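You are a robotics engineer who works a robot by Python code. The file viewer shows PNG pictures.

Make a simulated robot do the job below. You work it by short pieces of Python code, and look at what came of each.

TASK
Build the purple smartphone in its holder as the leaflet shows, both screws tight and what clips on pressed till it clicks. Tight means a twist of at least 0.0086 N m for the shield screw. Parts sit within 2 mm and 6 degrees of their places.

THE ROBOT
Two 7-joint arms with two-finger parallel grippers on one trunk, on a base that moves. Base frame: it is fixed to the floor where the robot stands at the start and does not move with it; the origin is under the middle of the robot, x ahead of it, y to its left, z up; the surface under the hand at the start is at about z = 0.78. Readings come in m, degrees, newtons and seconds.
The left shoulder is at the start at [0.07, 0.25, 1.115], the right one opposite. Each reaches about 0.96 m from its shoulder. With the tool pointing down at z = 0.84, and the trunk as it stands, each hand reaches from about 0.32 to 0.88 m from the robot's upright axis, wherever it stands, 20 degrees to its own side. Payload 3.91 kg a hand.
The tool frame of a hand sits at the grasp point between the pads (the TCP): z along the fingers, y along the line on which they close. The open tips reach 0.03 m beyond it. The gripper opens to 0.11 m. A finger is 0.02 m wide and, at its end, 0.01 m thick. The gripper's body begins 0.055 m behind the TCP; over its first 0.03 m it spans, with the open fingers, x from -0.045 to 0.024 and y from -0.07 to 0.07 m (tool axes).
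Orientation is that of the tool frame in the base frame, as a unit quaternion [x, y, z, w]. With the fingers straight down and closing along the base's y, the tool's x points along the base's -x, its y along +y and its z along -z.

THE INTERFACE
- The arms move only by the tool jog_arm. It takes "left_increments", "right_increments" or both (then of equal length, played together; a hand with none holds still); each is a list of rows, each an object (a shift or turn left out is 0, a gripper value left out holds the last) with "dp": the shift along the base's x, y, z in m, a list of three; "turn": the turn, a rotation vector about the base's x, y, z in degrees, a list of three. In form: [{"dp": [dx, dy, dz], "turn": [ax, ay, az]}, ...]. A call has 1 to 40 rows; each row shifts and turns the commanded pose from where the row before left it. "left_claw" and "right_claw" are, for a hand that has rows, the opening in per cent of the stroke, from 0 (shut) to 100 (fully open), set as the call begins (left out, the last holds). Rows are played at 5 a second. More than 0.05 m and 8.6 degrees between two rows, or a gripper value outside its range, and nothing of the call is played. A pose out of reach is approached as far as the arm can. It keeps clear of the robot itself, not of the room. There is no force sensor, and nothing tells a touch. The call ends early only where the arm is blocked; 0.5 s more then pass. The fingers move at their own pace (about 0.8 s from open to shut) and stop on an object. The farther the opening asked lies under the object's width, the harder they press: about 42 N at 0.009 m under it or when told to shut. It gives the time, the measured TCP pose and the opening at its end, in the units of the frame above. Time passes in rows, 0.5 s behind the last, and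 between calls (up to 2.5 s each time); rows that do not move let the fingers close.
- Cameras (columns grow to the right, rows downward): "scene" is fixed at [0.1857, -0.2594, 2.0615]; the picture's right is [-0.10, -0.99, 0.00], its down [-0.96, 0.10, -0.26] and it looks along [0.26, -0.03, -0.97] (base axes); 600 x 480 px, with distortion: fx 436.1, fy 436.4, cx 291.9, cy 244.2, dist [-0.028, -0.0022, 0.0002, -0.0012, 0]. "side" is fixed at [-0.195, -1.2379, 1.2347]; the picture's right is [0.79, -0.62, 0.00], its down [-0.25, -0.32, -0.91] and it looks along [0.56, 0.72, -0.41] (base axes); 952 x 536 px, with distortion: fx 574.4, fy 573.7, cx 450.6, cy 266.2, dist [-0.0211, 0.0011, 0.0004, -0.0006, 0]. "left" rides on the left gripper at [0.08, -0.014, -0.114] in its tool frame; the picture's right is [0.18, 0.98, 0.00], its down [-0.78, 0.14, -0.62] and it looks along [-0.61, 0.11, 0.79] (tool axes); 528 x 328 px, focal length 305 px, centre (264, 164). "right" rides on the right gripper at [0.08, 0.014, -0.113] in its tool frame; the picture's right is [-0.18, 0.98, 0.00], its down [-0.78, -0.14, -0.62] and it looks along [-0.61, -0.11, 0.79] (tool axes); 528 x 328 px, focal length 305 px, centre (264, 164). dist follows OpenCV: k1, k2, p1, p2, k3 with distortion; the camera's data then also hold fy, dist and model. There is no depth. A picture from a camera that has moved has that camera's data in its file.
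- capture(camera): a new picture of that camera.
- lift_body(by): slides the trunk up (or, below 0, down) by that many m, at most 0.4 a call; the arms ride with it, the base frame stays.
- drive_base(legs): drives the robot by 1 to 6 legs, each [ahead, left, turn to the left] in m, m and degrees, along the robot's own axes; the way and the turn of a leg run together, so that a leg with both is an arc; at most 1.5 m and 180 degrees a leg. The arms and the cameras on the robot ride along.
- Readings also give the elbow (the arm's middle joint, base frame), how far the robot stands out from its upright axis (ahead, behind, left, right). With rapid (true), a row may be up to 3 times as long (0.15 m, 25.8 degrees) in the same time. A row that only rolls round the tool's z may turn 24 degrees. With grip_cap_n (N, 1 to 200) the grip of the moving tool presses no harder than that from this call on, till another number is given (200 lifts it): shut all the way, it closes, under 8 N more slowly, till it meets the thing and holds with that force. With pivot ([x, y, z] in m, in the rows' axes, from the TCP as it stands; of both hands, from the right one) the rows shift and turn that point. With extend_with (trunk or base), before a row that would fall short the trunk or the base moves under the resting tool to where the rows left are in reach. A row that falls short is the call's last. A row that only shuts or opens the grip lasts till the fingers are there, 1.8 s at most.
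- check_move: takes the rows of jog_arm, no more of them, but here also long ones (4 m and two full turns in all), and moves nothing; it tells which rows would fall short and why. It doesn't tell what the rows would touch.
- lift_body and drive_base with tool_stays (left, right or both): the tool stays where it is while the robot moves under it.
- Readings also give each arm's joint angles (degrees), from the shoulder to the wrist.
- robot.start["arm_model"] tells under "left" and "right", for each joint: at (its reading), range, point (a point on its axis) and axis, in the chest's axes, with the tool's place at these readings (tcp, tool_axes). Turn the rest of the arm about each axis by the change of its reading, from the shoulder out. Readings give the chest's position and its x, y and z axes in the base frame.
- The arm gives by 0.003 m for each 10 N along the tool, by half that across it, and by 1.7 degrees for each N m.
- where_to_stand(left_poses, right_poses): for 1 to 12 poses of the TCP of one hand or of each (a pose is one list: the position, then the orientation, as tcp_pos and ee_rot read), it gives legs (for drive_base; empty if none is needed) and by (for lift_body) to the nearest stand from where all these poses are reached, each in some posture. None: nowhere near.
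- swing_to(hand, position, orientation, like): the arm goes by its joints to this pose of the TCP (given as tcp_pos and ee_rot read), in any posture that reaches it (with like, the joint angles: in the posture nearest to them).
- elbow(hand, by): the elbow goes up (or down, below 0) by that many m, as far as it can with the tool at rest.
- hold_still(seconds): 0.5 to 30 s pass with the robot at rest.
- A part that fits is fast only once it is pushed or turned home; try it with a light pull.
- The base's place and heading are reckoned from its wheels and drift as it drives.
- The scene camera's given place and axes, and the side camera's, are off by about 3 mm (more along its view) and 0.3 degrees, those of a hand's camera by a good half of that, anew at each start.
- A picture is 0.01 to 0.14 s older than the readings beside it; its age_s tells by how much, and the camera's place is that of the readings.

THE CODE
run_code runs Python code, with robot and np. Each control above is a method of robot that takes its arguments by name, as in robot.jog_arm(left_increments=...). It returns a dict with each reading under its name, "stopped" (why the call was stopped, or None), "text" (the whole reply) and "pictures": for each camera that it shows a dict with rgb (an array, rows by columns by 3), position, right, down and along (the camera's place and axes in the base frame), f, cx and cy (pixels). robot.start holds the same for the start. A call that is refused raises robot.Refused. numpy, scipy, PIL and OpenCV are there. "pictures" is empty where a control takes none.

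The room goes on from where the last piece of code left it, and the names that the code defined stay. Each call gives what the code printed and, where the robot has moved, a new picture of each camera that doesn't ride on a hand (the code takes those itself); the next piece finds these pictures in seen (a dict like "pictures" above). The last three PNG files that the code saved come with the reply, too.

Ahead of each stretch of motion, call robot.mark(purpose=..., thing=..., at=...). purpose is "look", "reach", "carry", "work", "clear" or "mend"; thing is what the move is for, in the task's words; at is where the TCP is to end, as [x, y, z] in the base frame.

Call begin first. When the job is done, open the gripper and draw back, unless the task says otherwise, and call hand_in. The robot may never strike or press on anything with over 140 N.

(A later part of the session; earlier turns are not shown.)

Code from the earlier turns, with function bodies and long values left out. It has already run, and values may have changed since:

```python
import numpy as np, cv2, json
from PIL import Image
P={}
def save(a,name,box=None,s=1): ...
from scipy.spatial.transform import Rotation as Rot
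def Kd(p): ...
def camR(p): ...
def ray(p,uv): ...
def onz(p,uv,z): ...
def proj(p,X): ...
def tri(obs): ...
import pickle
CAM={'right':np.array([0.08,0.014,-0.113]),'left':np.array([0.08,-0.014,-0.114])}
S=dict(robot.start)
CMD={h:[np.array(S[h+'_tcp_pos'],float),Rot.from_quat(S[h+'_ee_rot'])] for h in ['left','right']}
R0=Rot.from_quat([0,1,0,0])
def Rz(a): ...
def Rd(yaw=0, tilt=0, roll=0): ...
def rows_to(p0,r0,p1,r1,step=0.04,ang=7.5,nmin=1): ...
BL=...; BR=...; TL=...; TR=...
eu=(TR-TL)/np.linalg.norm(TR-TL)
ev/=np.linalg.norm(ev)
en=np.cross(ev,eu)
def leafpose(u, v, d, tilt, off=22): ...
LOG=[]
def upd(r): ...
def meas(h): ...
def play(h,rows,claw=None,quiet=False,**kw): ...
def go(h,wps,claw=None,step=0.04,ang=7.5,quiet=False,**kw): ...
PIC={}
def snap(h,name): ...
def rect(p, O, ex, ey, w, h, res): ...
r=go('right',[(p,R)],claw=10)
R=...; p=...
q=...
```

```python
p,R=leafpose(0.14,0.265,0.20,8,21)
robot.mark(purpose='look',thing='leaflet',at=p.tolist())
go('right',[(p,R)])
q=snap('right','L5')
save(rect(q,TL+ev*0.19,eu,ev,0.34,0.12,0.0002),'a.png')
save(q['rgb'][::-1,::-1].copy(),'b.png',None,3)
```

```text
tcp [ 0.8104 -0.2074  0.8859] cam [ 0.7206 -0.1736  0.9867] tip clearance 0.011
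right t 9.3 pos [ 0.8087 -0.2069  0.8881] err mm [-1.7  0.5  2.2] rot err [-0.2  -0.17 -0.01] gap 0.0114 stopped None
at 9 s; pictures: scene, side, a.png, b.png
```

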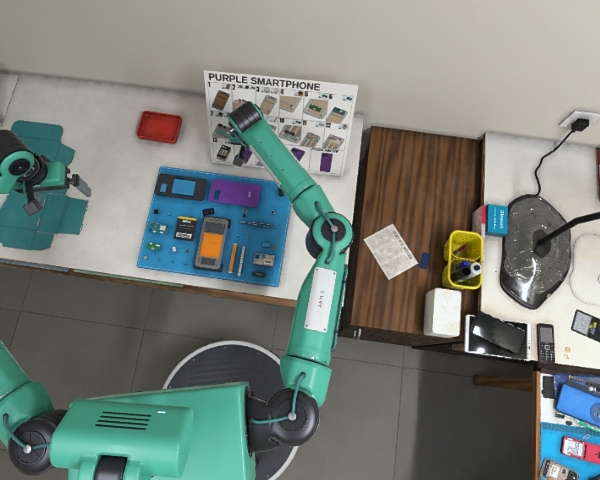

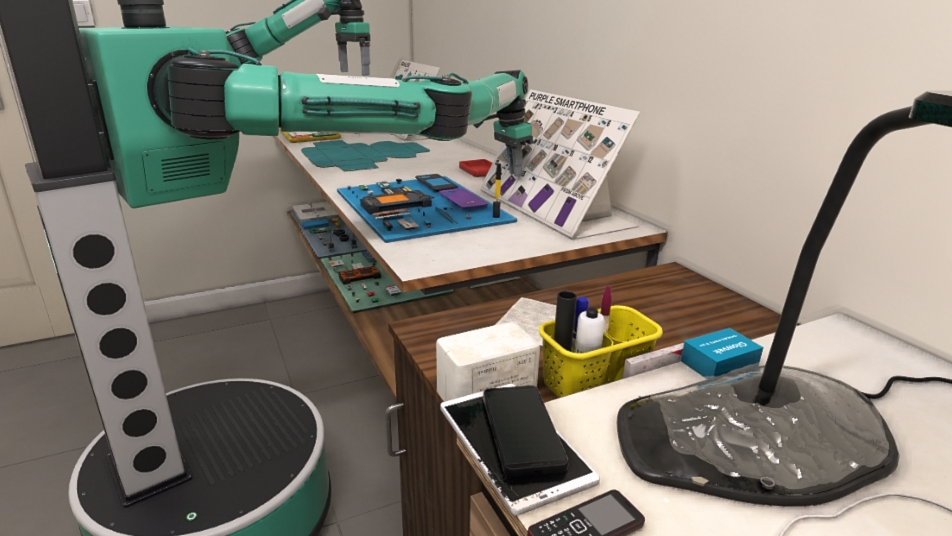

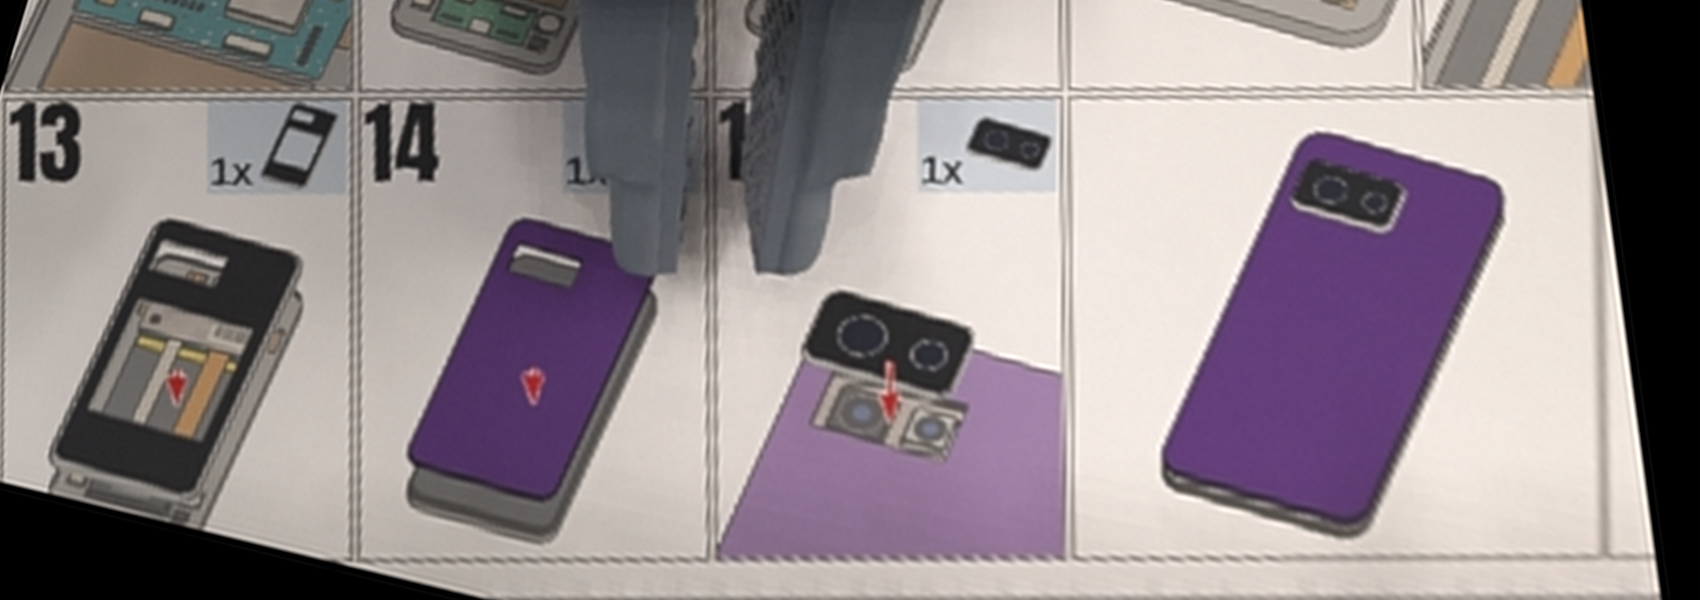

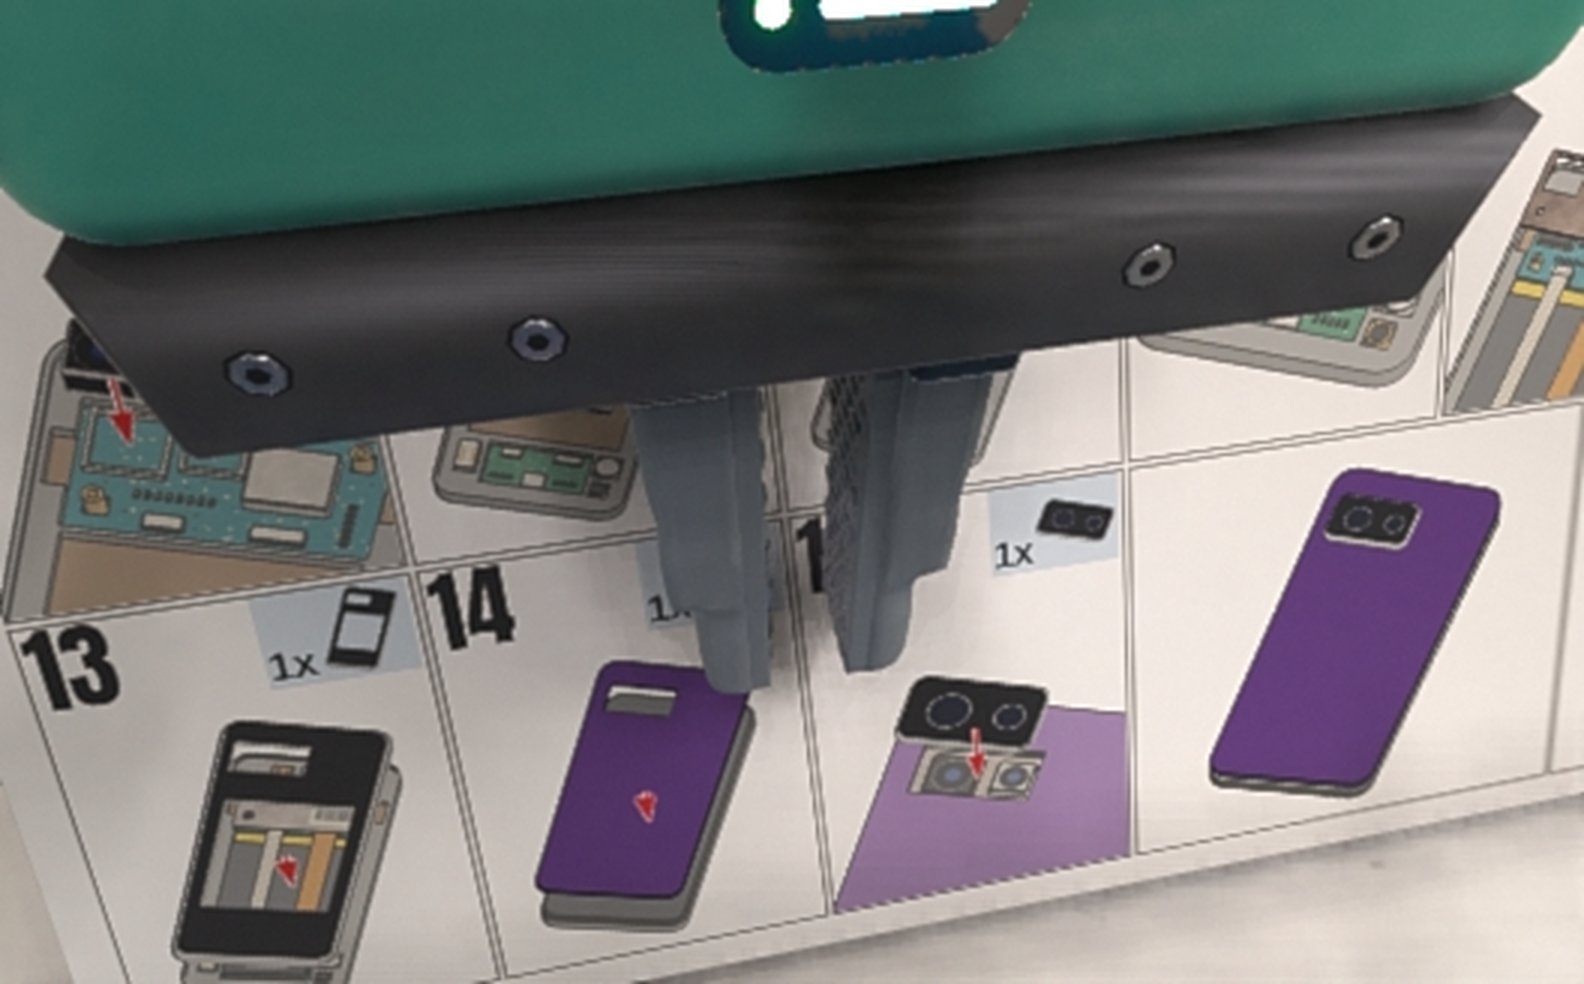

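```python
from PIL import ImageDraw
YAW=-13.8
A=np.array([np.cos(np.radians(YAW)),np.sin(np.radians(YAW)),0]); B=np.array([-A[1],A[0],0])
def W(a,b,z): return A*a+B*b+np.array([0,0,z])
def M(X): X=np.array(X); return np.array([X@A,X@B,X[2]])
def top(p,a0,a1,b0,b1,z,res=0.0002,grid=0.01,name=None,gain=1.0,gamma=1.0,marks=None):
    # picture from above: up is +a, left is +b
    im=rect(p,W(a1,b1,z),-B,-A,b1-b0,a1-a0,res)
    im=(np.clip((im/255.)**gamma*gain,0,1)*255).astype('u1')
    I=Image.fromarray(im); D=ImageDraw.Draw(I)
    if grid:
        for a in np.arange(np.ceil(a0/grid)*grid,a1,grid):
            y=(a1-a)/res; D.line([(0,y),(10,y)],fill=(255,255,0)); D.text((12,y-5),'%.0f'%(a*1000),fill=(255,255,0))
        for b in np.arange(np.ceil(b0/grid)*grid,b1,grid):
            x=(b1-b)/res; D.line([(x,0),(x,10)],fill=(255,255,0)); D.text((x-8,12),'%.0f'%(b*1000),fill=(255,255,0))
    for m in (marks or []):
        pts=[((b1-b)/res,(a1-a)/res) for a,b in m]
        if len(pts)==1: x,y=pts[0]; D.line([(x-6,y),(x+6,y)],fill=(255,0,0)); D.line([(x,y-6),(x,y+6)],fill=(255,0,0))
        else: D.line(pts+pts[:1],fill=(255,0,0))
    if name: I.save(name)
    return I
top(seen['scene'],0.43,0.80,-0.17,0.32,0.785,0.00035,0.02,'a.png')
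```

```text
at 9 s; pictures: a.png
```

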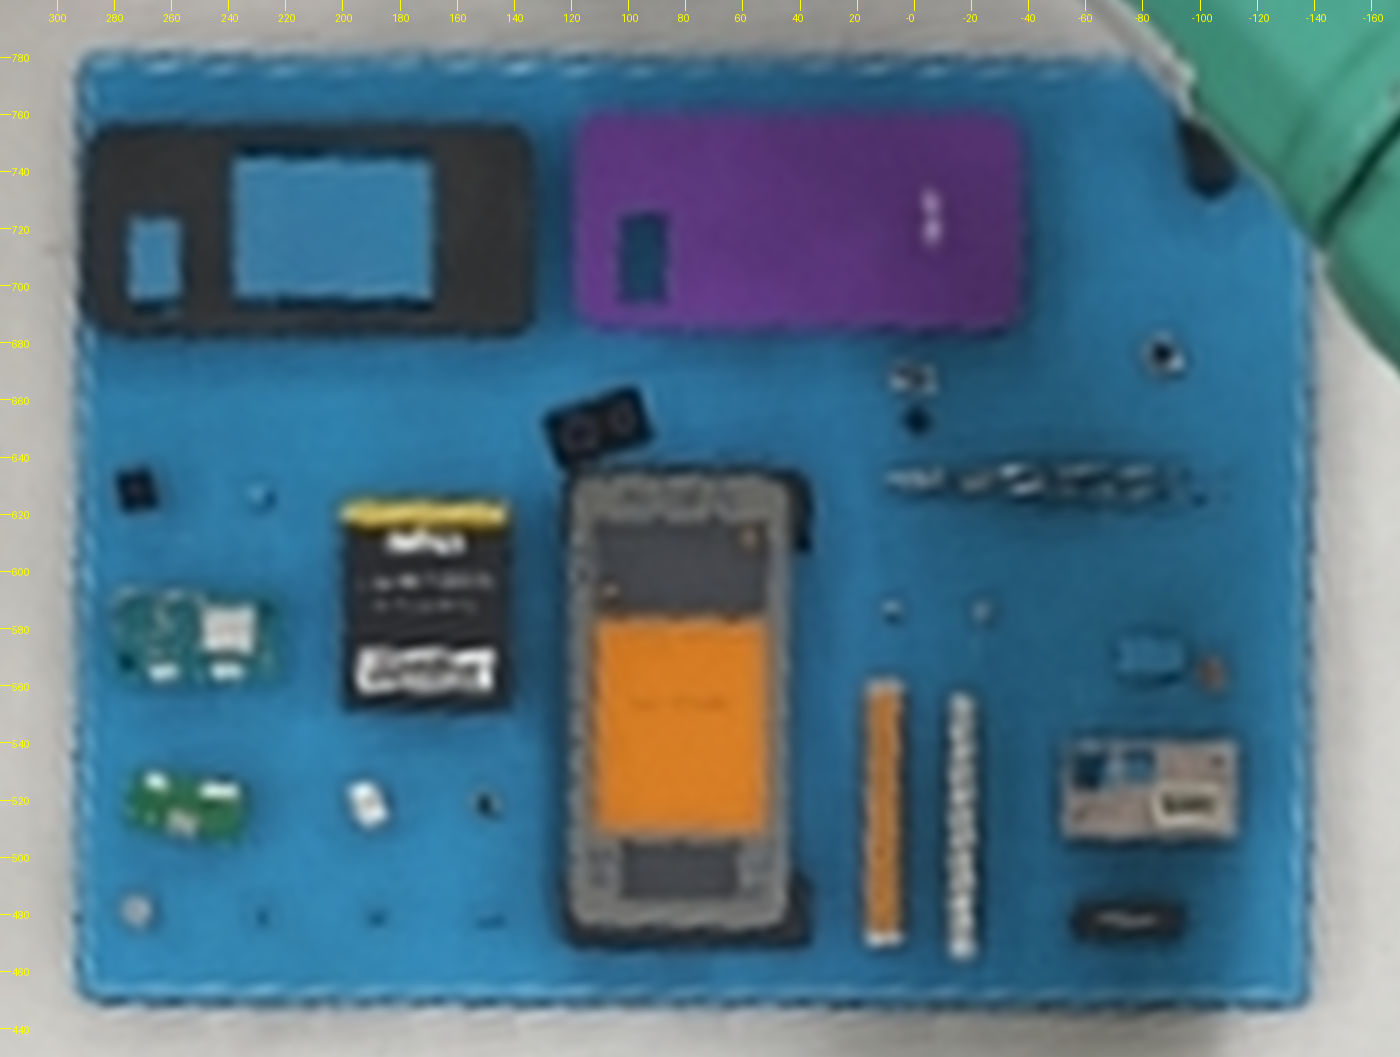

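```python
RM=Rd(YAW)
print(M(CMD['right'][0]))
robot.mark(purpose='look',thing='small parts and phone frame',at=W(0.68,0.02,0.85).tolist())
go('right',[(W(0.76,0.015,0.885),RM),(W(0.68,0.02,0.85),RM)])
q=snap('right','M1'); save(q['rgb'][::-1,::-1].copy(),'a.png',None,3)
robot.mark(purpose='look',thing='phone frame',at=W(0.615,0.05,0.85).tolist())
go('right',[(W(0.615,0.05,0.85),RM)])
q=snap('right','M2'); save(q['rgb'][::-1,::-1].copy(),'b.png',None,3)
```

```text
[ 0.8365 -0.0081  0.8859]
right t 10.9 pos [ 0.6633 -0.144   0.8501] err mm [-1.8 -1.2  0.1] rot err [-0.11  0.01 -0.21] gap 0.0114 stopped None
right t 11.8 pos [ 0.6064 -0.0998  0.8514] err mm [-2.8 -1.7  1.4] rot err [-0.13 -0.1  -0.21] gap 0.0114 stopped None
at 12 s; pictures: scene, side, a.png, b.png
```

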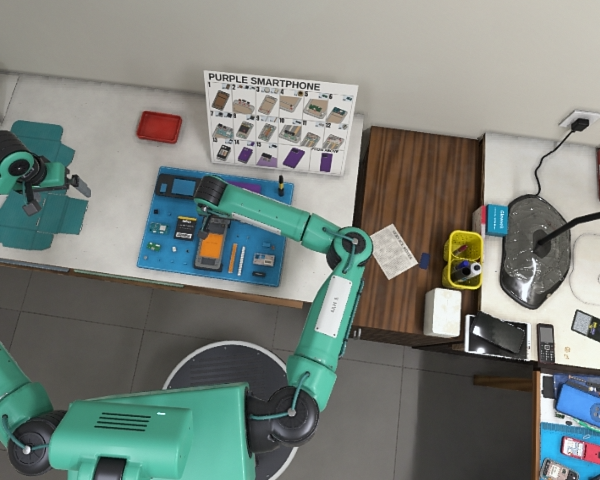

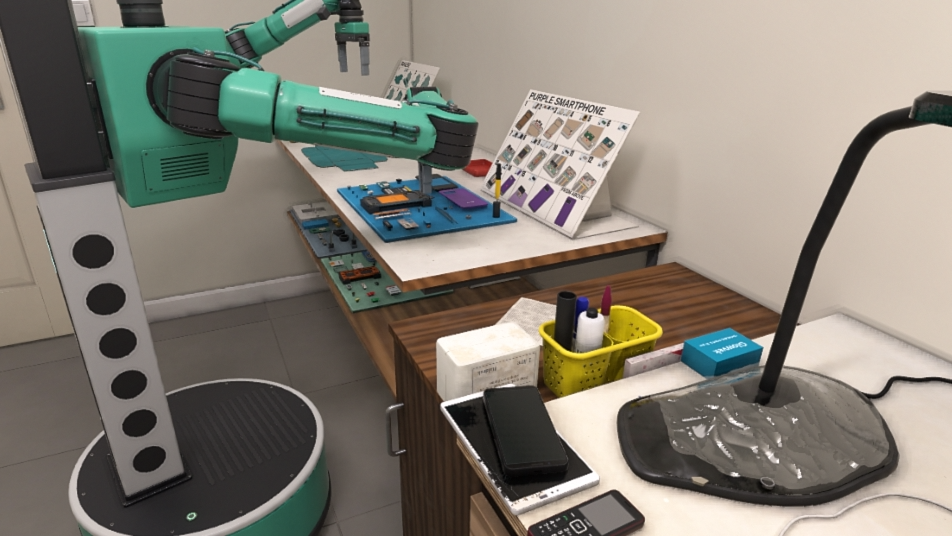

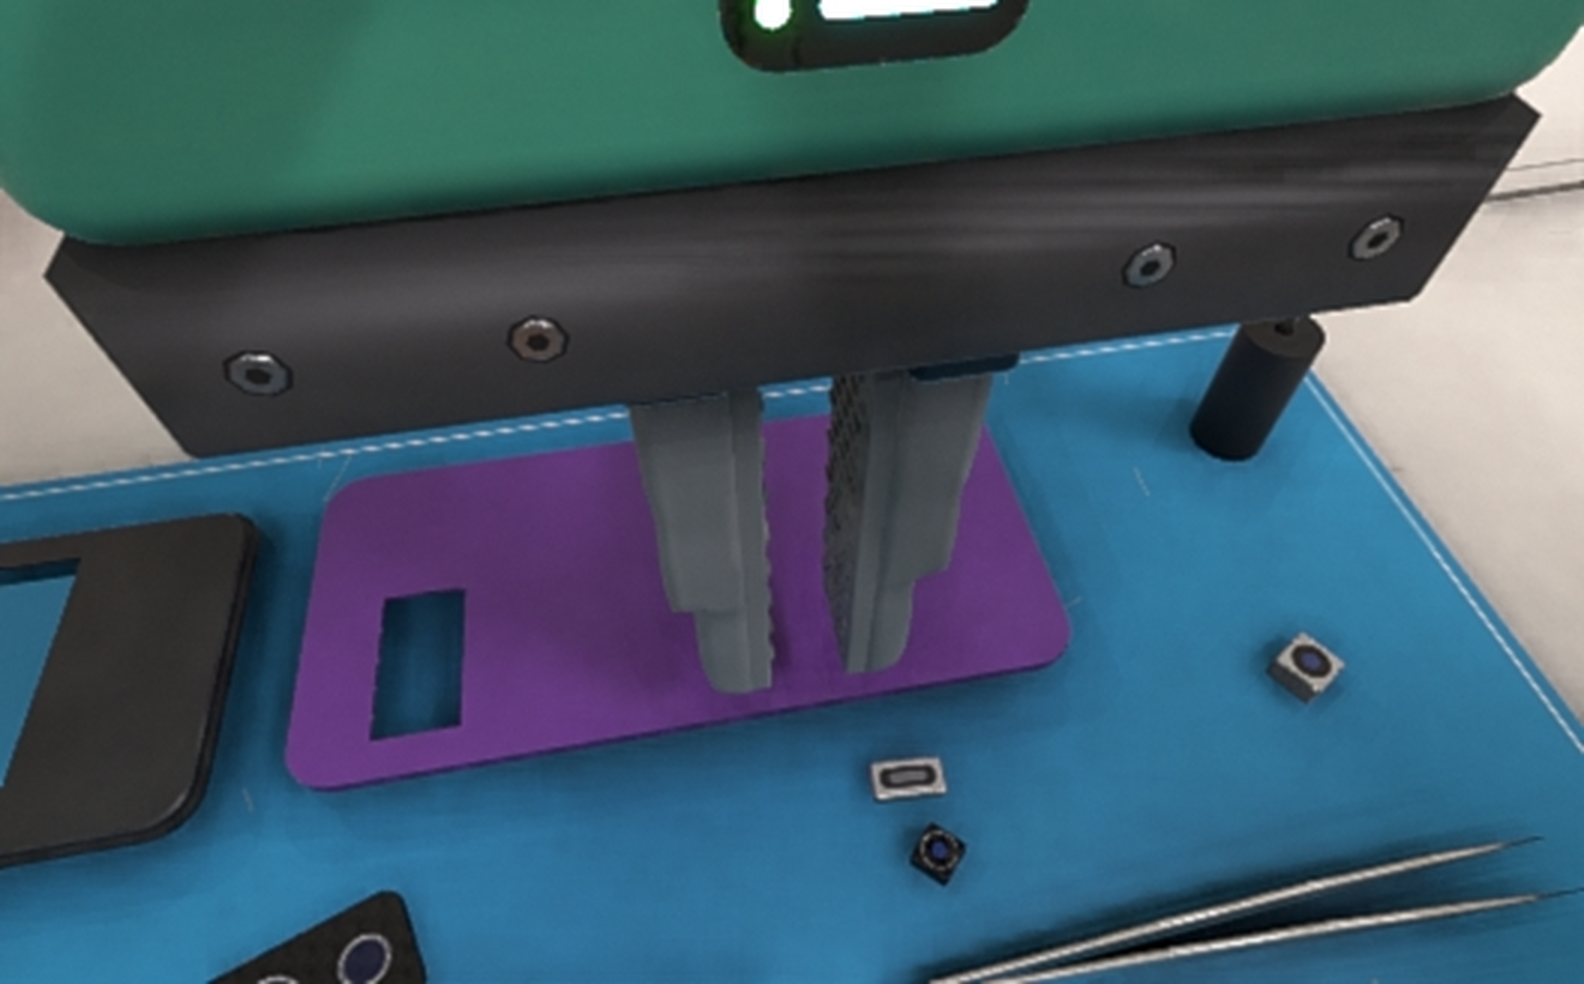

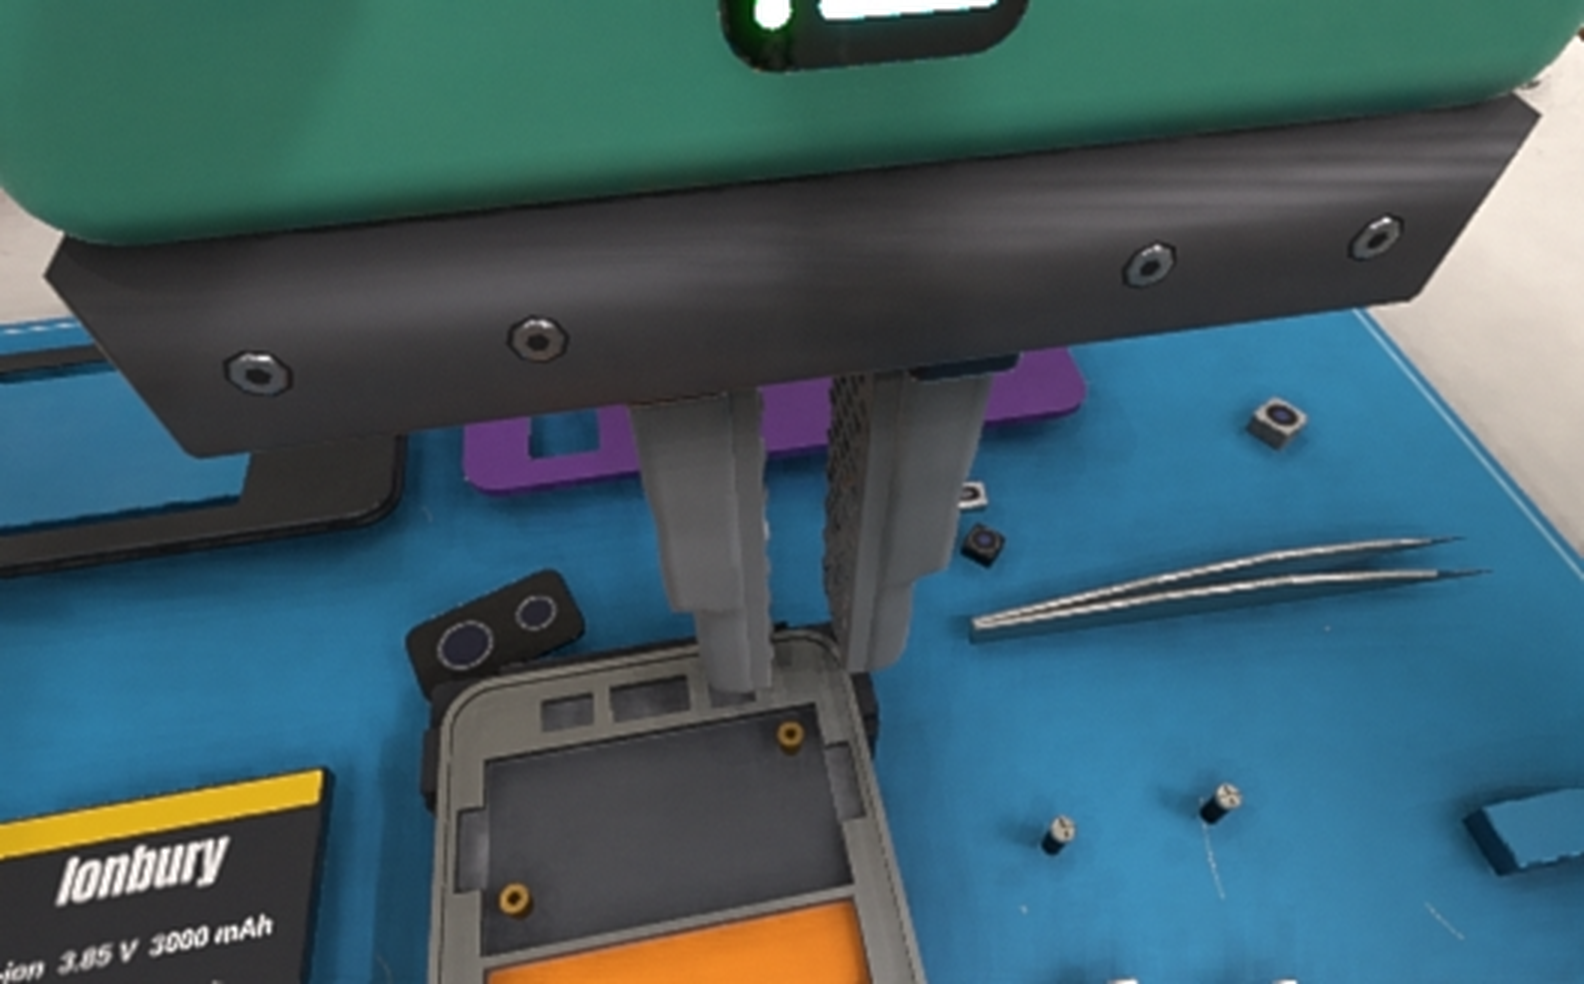

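```python
print(S['text'])
q=snap('left','tmp'); print(q['position'],P['left']['position'],q['along'],P['left']['along'],q['right'],P['left']['right'])
g0=cv2.cvtColor(P['left']['rgb'],cv2.COLOR_RGB2GRAY).astype('f4'); g1=cv2.cvtColor(q['rgb'],cv2.COLOR_RGB2GRAY).astype('f4')
print(cv2.phaseCorrelate(g0[:110,300:500],g1[:110,300:500]))
for n in ['L1','L2','L3','L4','L5','M1','M2']:
    q=PIC[n]; print(n,(q['R'].inv().apply(q['position']-q['tcp'])*1000).round(1),(q['cmd'][1].inv().apply(q['position']-q['cmd'][0])*1000).round(1),(q['R'].inv()*Rot.from_matrix(camR(q))).as_rotvec(degrees=True),(q['cmd'][1].inv()*Rot.from_matrix(camR(q))).as_rotvec(degrees=True))
for i in range(3):
    q=robot.capture(camera='right')['pictures']['right']; print(q['position'],q['along'],np.abs(q['rgb'].astype(int)-PIC['M2']['rgb']).mean())
top(PIC['M1'],0.62,0.77,-0.14,0.14,0.786,0.0002,0.01,'a.png')
top(PIC['M2'],0.56,0.71,-0.14,0.14,0.786,0.0002,0.01,'b.png')
```

```text
clock: 11.8
left_tcp_pos: [0.6189, 0.2492, 1.1101]
left_ee_rot: [0.001, 1.0, 0.0, -0.001]
left_finger_gap: 0.1102
left_joint angles: [93.6, 40.0, -66.6, 89.4, 92.6, -115.6, 50.5]
left_elbow: [0.3881, 0.4916, 1.1437]
right_tcp_pos: [0.6064, -0.0998, 0.8514]
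right_ee_rot: [0.122, 0.993, -0.001, 0.001]
right_finger_gap: 0.0114
right_joint angles: [76.5, 28.4, -81.7, 93.4, -102.1, 92.3, -102.2]
right_elbow: [0.4259, -0.4227, 1.036]
right joints allow a turn about the tool's z of: [280.0, -70.0]
trunk travel left (down, up): [-0.55, 0.39]
robot x, y, heading: [-0.0026, -0.0034, -0.0]
stands out: [0.677, 0.29, 0.578, 0.497]
chest position: [0.005, 0.0011, 1.1145]
chest axes: [[1.0, 0.0, -0.0045], [0.0, 1.0, -0.0005], [0.0045, 0.0005, 1.0]]
[0.5401 0.2338 1.2249] [0.5398 0.2331 1.2251] [ 0.6044  0.1097 -0.7891] [ 0.6046  0.111  -0.7887] [-0.1784  0.984   0.0002] [-0.179   0.9839  0.0013]
((-0.5348364884768557, 0.43175009948748055), 0.9313961210250854)
L1 [  77.5   14.5 -113.1] [  77.9   14.1 -113.7] [-27.5993 -33.0176  96.2236] [-27.7027 -33.324   96.0245]
L2 [  80.6   14.7 -111.6] [  78.7   13.1 -115. ] [-27.7126 -33.2044  96.0814] [-27.6238 -33.265   96.0384]
L3 [  79.8   14.4 -113.9] [  79.3   13.2 -114.5] [-27.6214 -32.9773  96.2299] [-27.8673 -33.5027  95.9259]
L4 [  77.6   14.5 -112.5] [  79.6   15.3 -115. ] [-27.5009 -32.9897  96.0853] [-27.598  -33.4975  95.8898]
L5 [  78.3   14.  -113.7] [  80.2   14.4 -115.7] [-27.5811 -33.1148  96.112 ] [-27.6449 -33.3907  96.0101]
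M1 [  78.8   13.6 -115.9] [  80.2   12.5 -116. ] [-27.6903 -33.0209  96.101 ] [-27.5749 -33.1917  96.256 ]
M2 [  78.2   14.5 -114.2] [  80.7   12.7 -115.4] [-27.5925 -33.0261  96.1141] [-27.5852 -33.2687  96.2564]
[ 0.5338 -0.0665  0.9654] [ 0.5617 -0.254  -0.7874] 0.8841809866962306
[ 0.5338 -0.0665  0.9654] [ 0.5617 -0.254  -0.7874] 0.8466678984971668
[ 0.5338 -0.0665  0.9654] [ 0.5617 -0.254  -0.7874] 2.627327004804139
at 12 s; pictures: a.png, b.png
```

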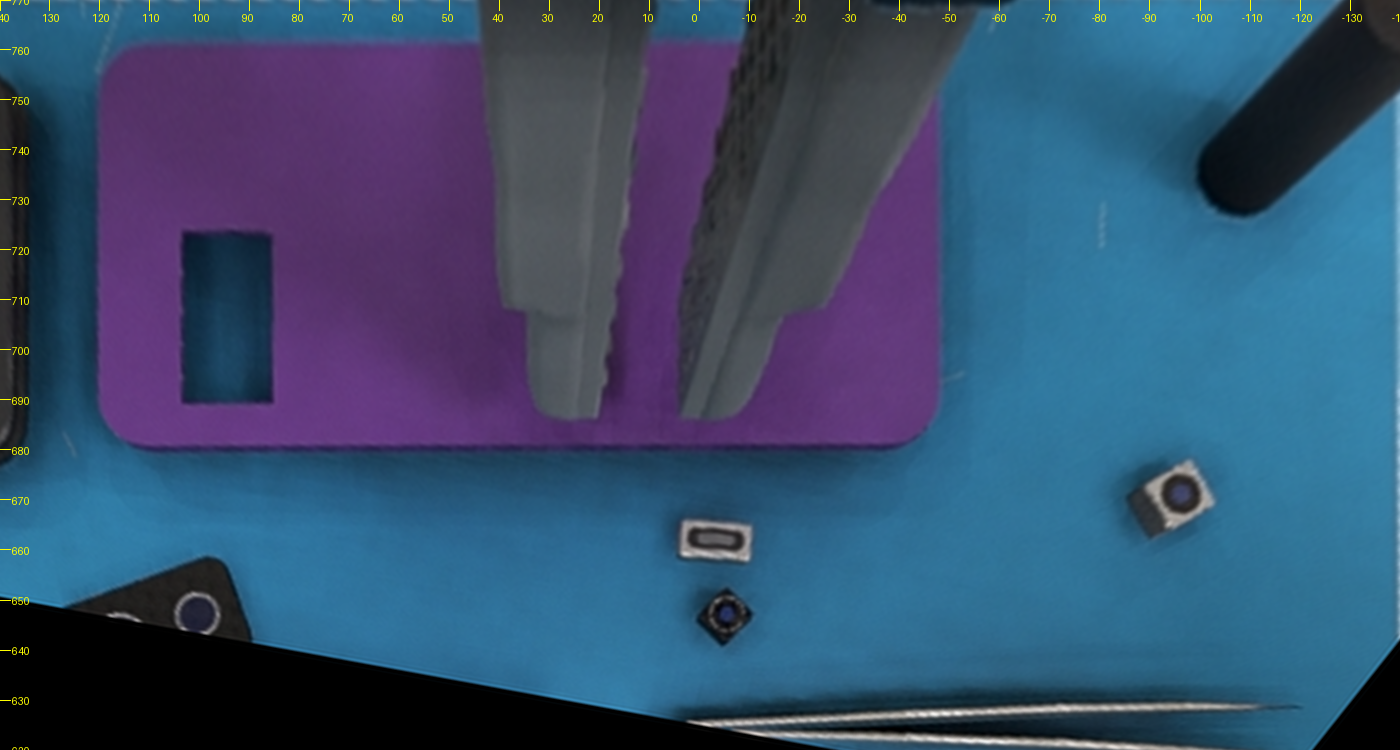

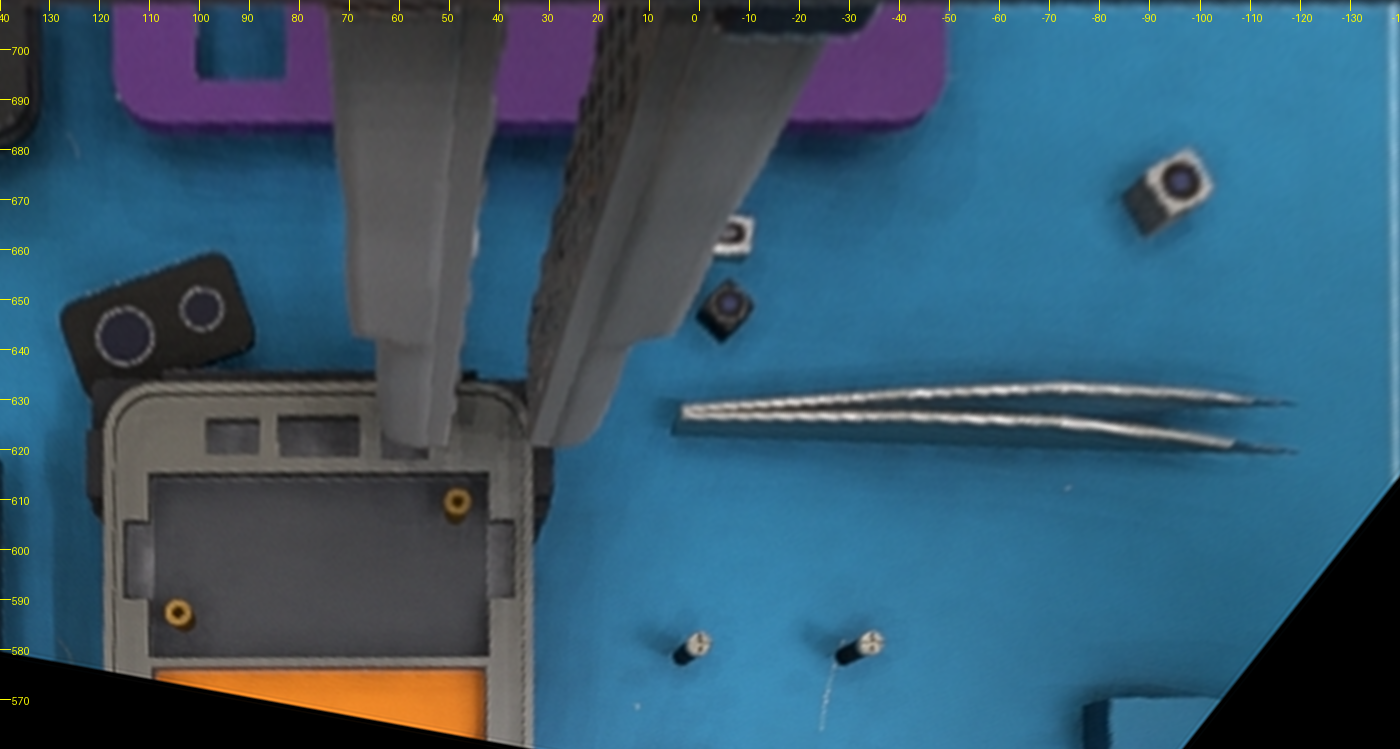

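```python
def zoom(p,u0,v0,u1,v1,s=12,name=None,marks=None,gamma=1.0,gain=1.0,flip=True,tick=10):
    rgb=p['rgb'] if isinstance(p,dict) else p
    us=u0+(np.arange((u1-u0)*s)+0.5)/s; vs=v0+(np.arange((v1-v0)*s)+0.5)/s
    if flip: us=us[::-1]; vs=vs[::-1]
    U,V=np.meshgrid(us,vs)
    im=cv2.remap(rgb,U.astype('f4'),V.astype('f4'),cv2.INTER_CUBIC)
    im=(np.clip((im/255.)**gamma*gain,0,1)*255).astype('u1')
    I=Image.fromarray(im); D=ImageDraw.Draw(I)
    f=(lambda u,v:((u1-u)*s,(v1-v)*s)) if flip else (lambda u,v:((u-u0)*s,(v-v0)*s))
    for u in range(int(np.ceil(u0/tick)*tick),u1,tick):
        x=f(u,0)[0]; D.line([(x,0),(x,8)],fill=(255,255,0)); D.text((x-8,10),str(u),fill=(255,255,0))
    for v in range(int(np.ceil(v0/tick)*tick),v1,tick):
        y=f(0,v)[1]; D.line([(0,y),(8,y)],fill=(255,255,0)); D.text((10,y-5),str(v),fill=(255,255,0))
    for m in (marks or []):
        m=np.atleast_2d(m); pts=[f(*x) for x in m]
        if len(pts)==1: x,y=pts[0]; D.line([(x-5,y),(x+5,y)],fill=(255,0,0)); D.line([(x,y-5),(x,y+5)],fill=(255,0,0))
        else: D.line(pts+pts[:1],fill=(255,0,0))
    if name: I.save(name)
    return I
def cat(ims,name,vert=False):
    w=[i.width for i in ims]; h=[i.height for i in ims]
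    O=Image.new('RGB',(max(w),sum(h)) if vert else (sum(w),max(h))); o=0
    for i in ims:
        O.paste(i,(0,o) if vert else (o,0)); o+=i.height if vert else i.width
    O.save(name); return O
# nominal camera in the tool frame
qs=[PIC[n] for n in ['L1','L2','L3','L4','L5','M1','M2']]
RTC={'right':Rot.from_matrix(np.array([(q['R'].inv()*Rot.from_matrix(camR(q))).as_matrix() for q in qs])).mean()}
print(RTC['right'].as_matrix().T)
def tproj(X,h='right',t=None,R=None):
    t=CAM[h] if t is None else t; R=RTC[h] if R is None else R
    Xc=R.inv().apply(np.atleast_2d(X)-t); return np.c_[264+305.4*Xc[:,0]/Xc[:,2],164+305.4*Xc[:,1]/Xc[:,2]]
def tipbox(g,s,z=0.03,w=0.01,th=0.01): return np.array([[w,s*g/2,z],[w,s*(g/2+th),z],[-w,s*(g/2+th),z],[-w,s*g/2,z]])
zoom(PIC['L1'],200,85,320,150,12,'a.png',[tproj(tipbox(0.0114,s)) for s in(1,-1)],gamma=0.6)
mk=[tproj(tipbox(0.1101,s)) for s in(1,-1)]
cat([zoom(P['right'],360,70,430,140,11,None,mk,gamma=0.7),zoom(P['right'],110,105,180,175,11,None,mk,gamma=0.7)],'b.png')
zoom(PIC['M2'],200,85,320,150,12,'c.png',gamma=0.8)
```

```text
[[-0.1777  0.9841  0.    ]
 [-0.7761 -0.1401 -0.6149]
 [-0.6051 -0.1093  0.7886]]
at 12 s; pictures: a.png, b.png, c.png
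```

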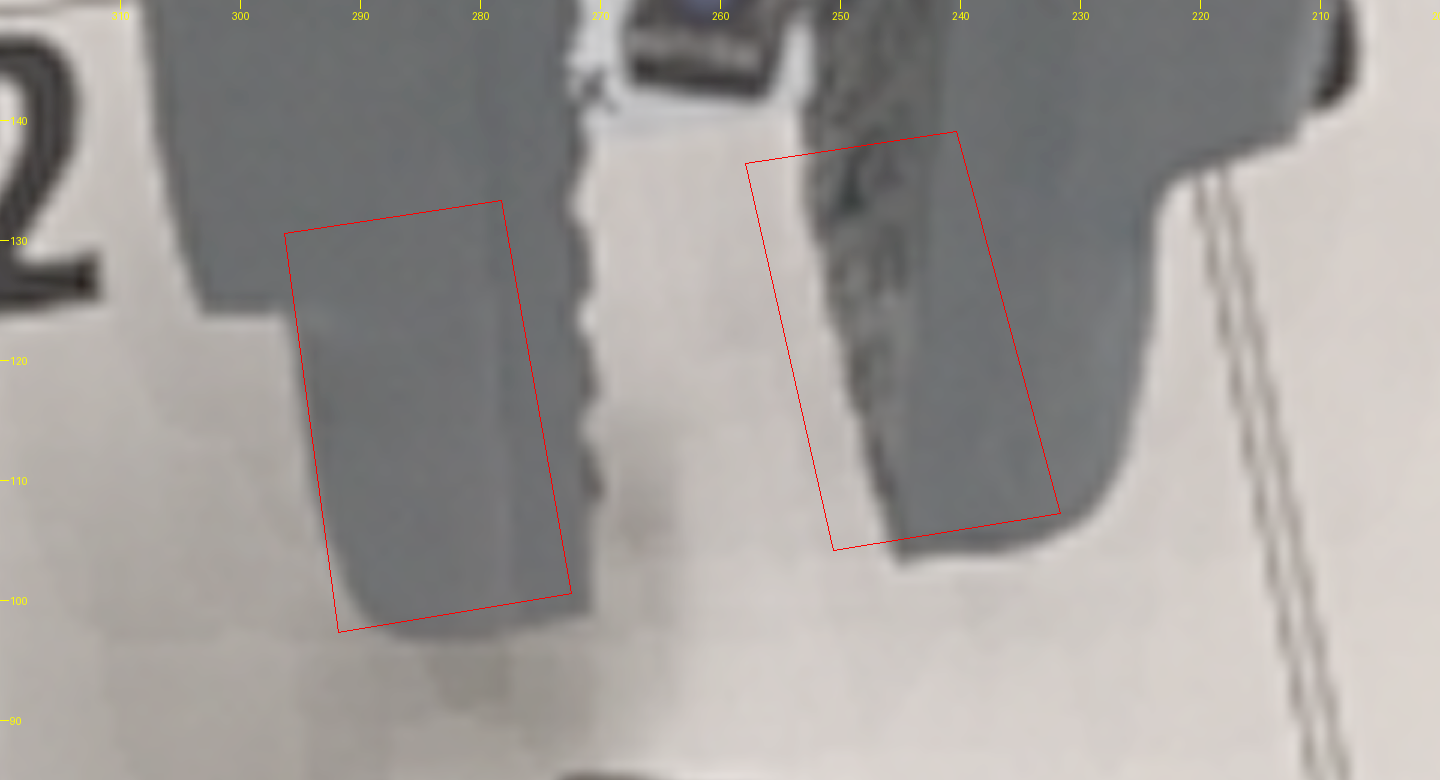

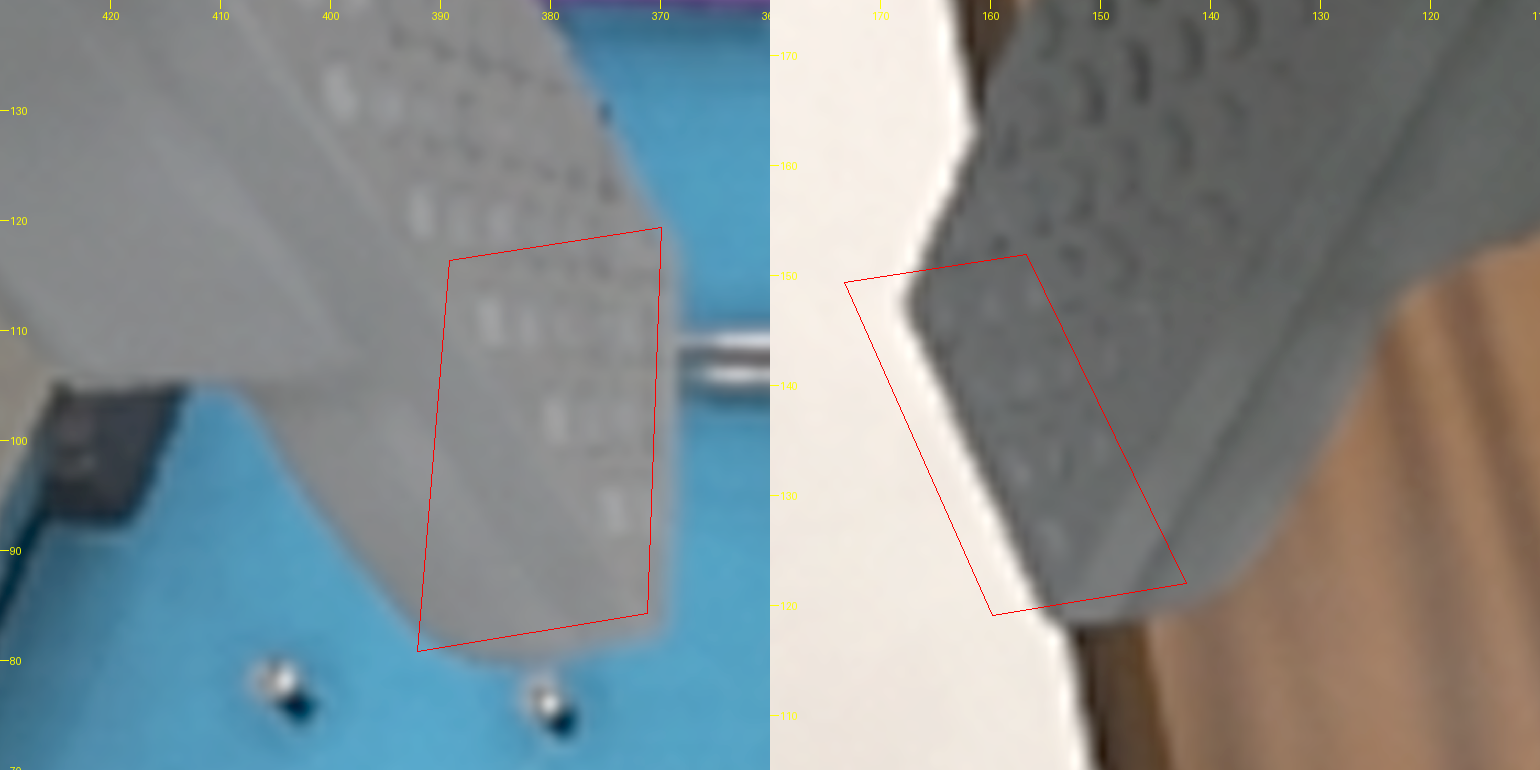

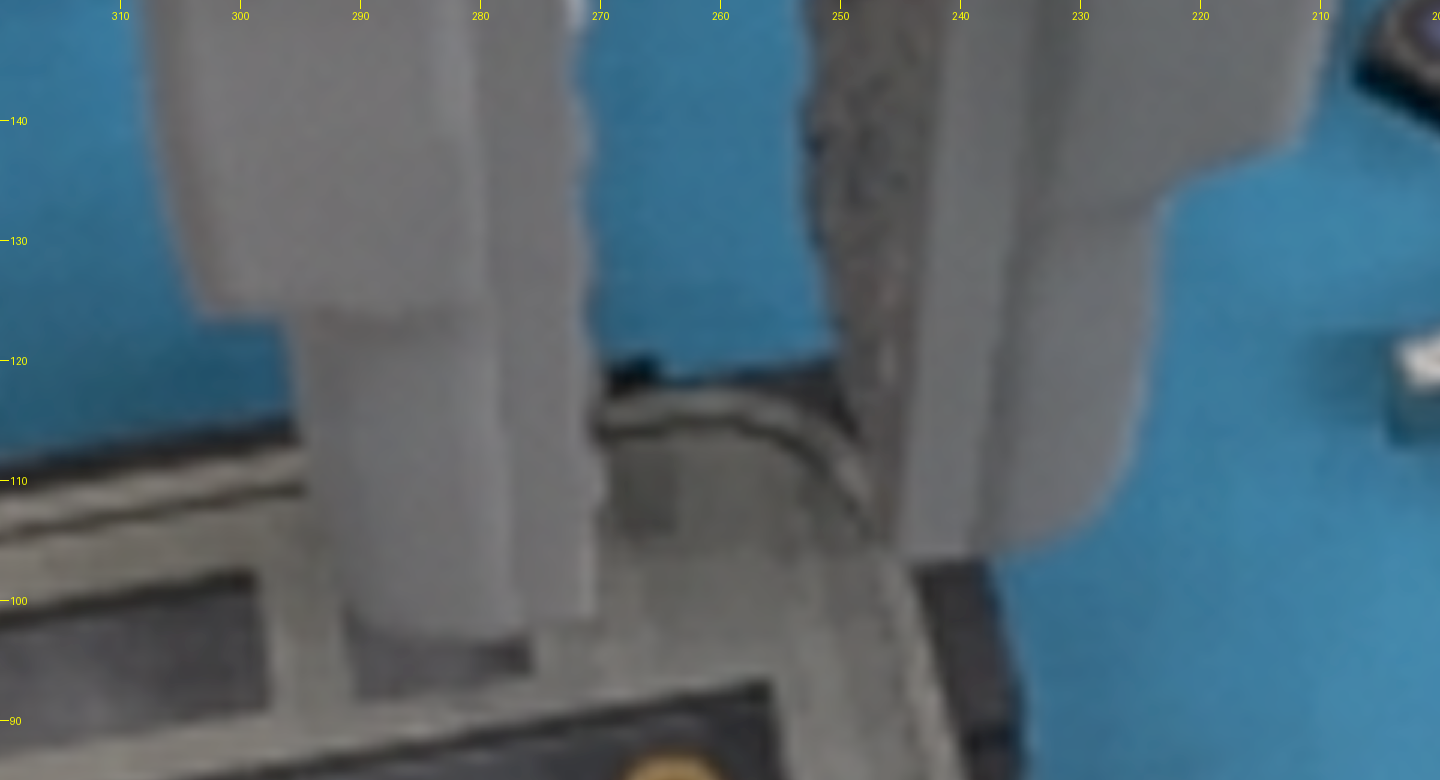

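```python
from scipy.optimize import least_squares
obsF=[(0.0114,1,1,(270.7,98.7)),(0.0114,-1,1,(245.3,102.9)),(0.1101,1,1,(369.5,81.8)),(0.1101,1,-1,(368.5,117.5)),(0.1101,-1,1,(154.5,118.2)),(0.1101,-1,-1,(167.8,147.6))]
def resF(x):
    t=CAM['right']+x[:3]/1000; R=RTC['right']*Rot.from_rotvec(x[3:6],degrees=True); r=[]
    for g,s,n,uv in obsF:
        r+=list((tproj([n*(0.01+x[7]/1000),s*(g/2+x[6]/1000),0.03],t=t,R=R)[0]-uv)/0.35)
    return np.r_[r,x[:3]/1.8,x[3:6]/0.2,x[6]/2,x[7]/0.7]
o=least_squares(resF,np.zeros(8)); print(o.x,o.fun.round(1)); print(np.sqrt(np.diag(np.linalg.inv(o.jac.T@o.jac))))
XF=o.x.copy()
```

```text
[-1.2164  1.4567 -0.0451 -0.0118  0.0645  0.0176  0.9172 -0.1258] [-0.3 -0.2 -0.3 -0.1  0.4  1.2 -0.1 -1.1 -0.3 -0.8  0.7  1.  -0.7  0.8 -0.  -0.1  0.3  0.1  0.5 -0.2]
[0.5349 0.5152 0.515  0.1877 0.1664 0.0901 0.1402 0.0951]
at 12 s; pictures: none, as the robot has not moved
```

```python
def RMy(y,t=0,r=0): return Rd(YAW+y,t,r)
robot.mark(purpose='reach',thing='proximity sensor',at=W(0.56,-0.108,0.83).tolist())
go('right',[(W(0.565,0.045,0.85),RMy(-88))],claw=11)
q=snap('right','M3'); save(q['rgb'][::-1,::-1].copy(),'a.png',None,3)
go('right',[(W(0.56,-0.108,0.838),RMy(-90))])
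q=snap('right','M4'); save(q['rgb'][::-1,::-1].copy(),'b.png',None,3)
print(S['right_elbow'],S['right_joint angles'])
```

```text
right t 14.7 pos [ 0.5584 -0.0924  0.8525] err mm [-1.  -1.3  2.5] rot err [-0.22  0.27  0.03] gap 0.0114 stopped None
right t 16.2 pos [ 0.5164 -0.2395  0.8388] err mm [-1.7 -1.   0.8] rot err [0.09 0.07 0.31] gap 0.0114 stopped None
[0.313, -0.5509, 1.0142] [66.4, 51.5, -73.9, 114.5, -104.4, 93.4, -16.0]
at 16 s; pictures: scene, side, a.png, b.png
```

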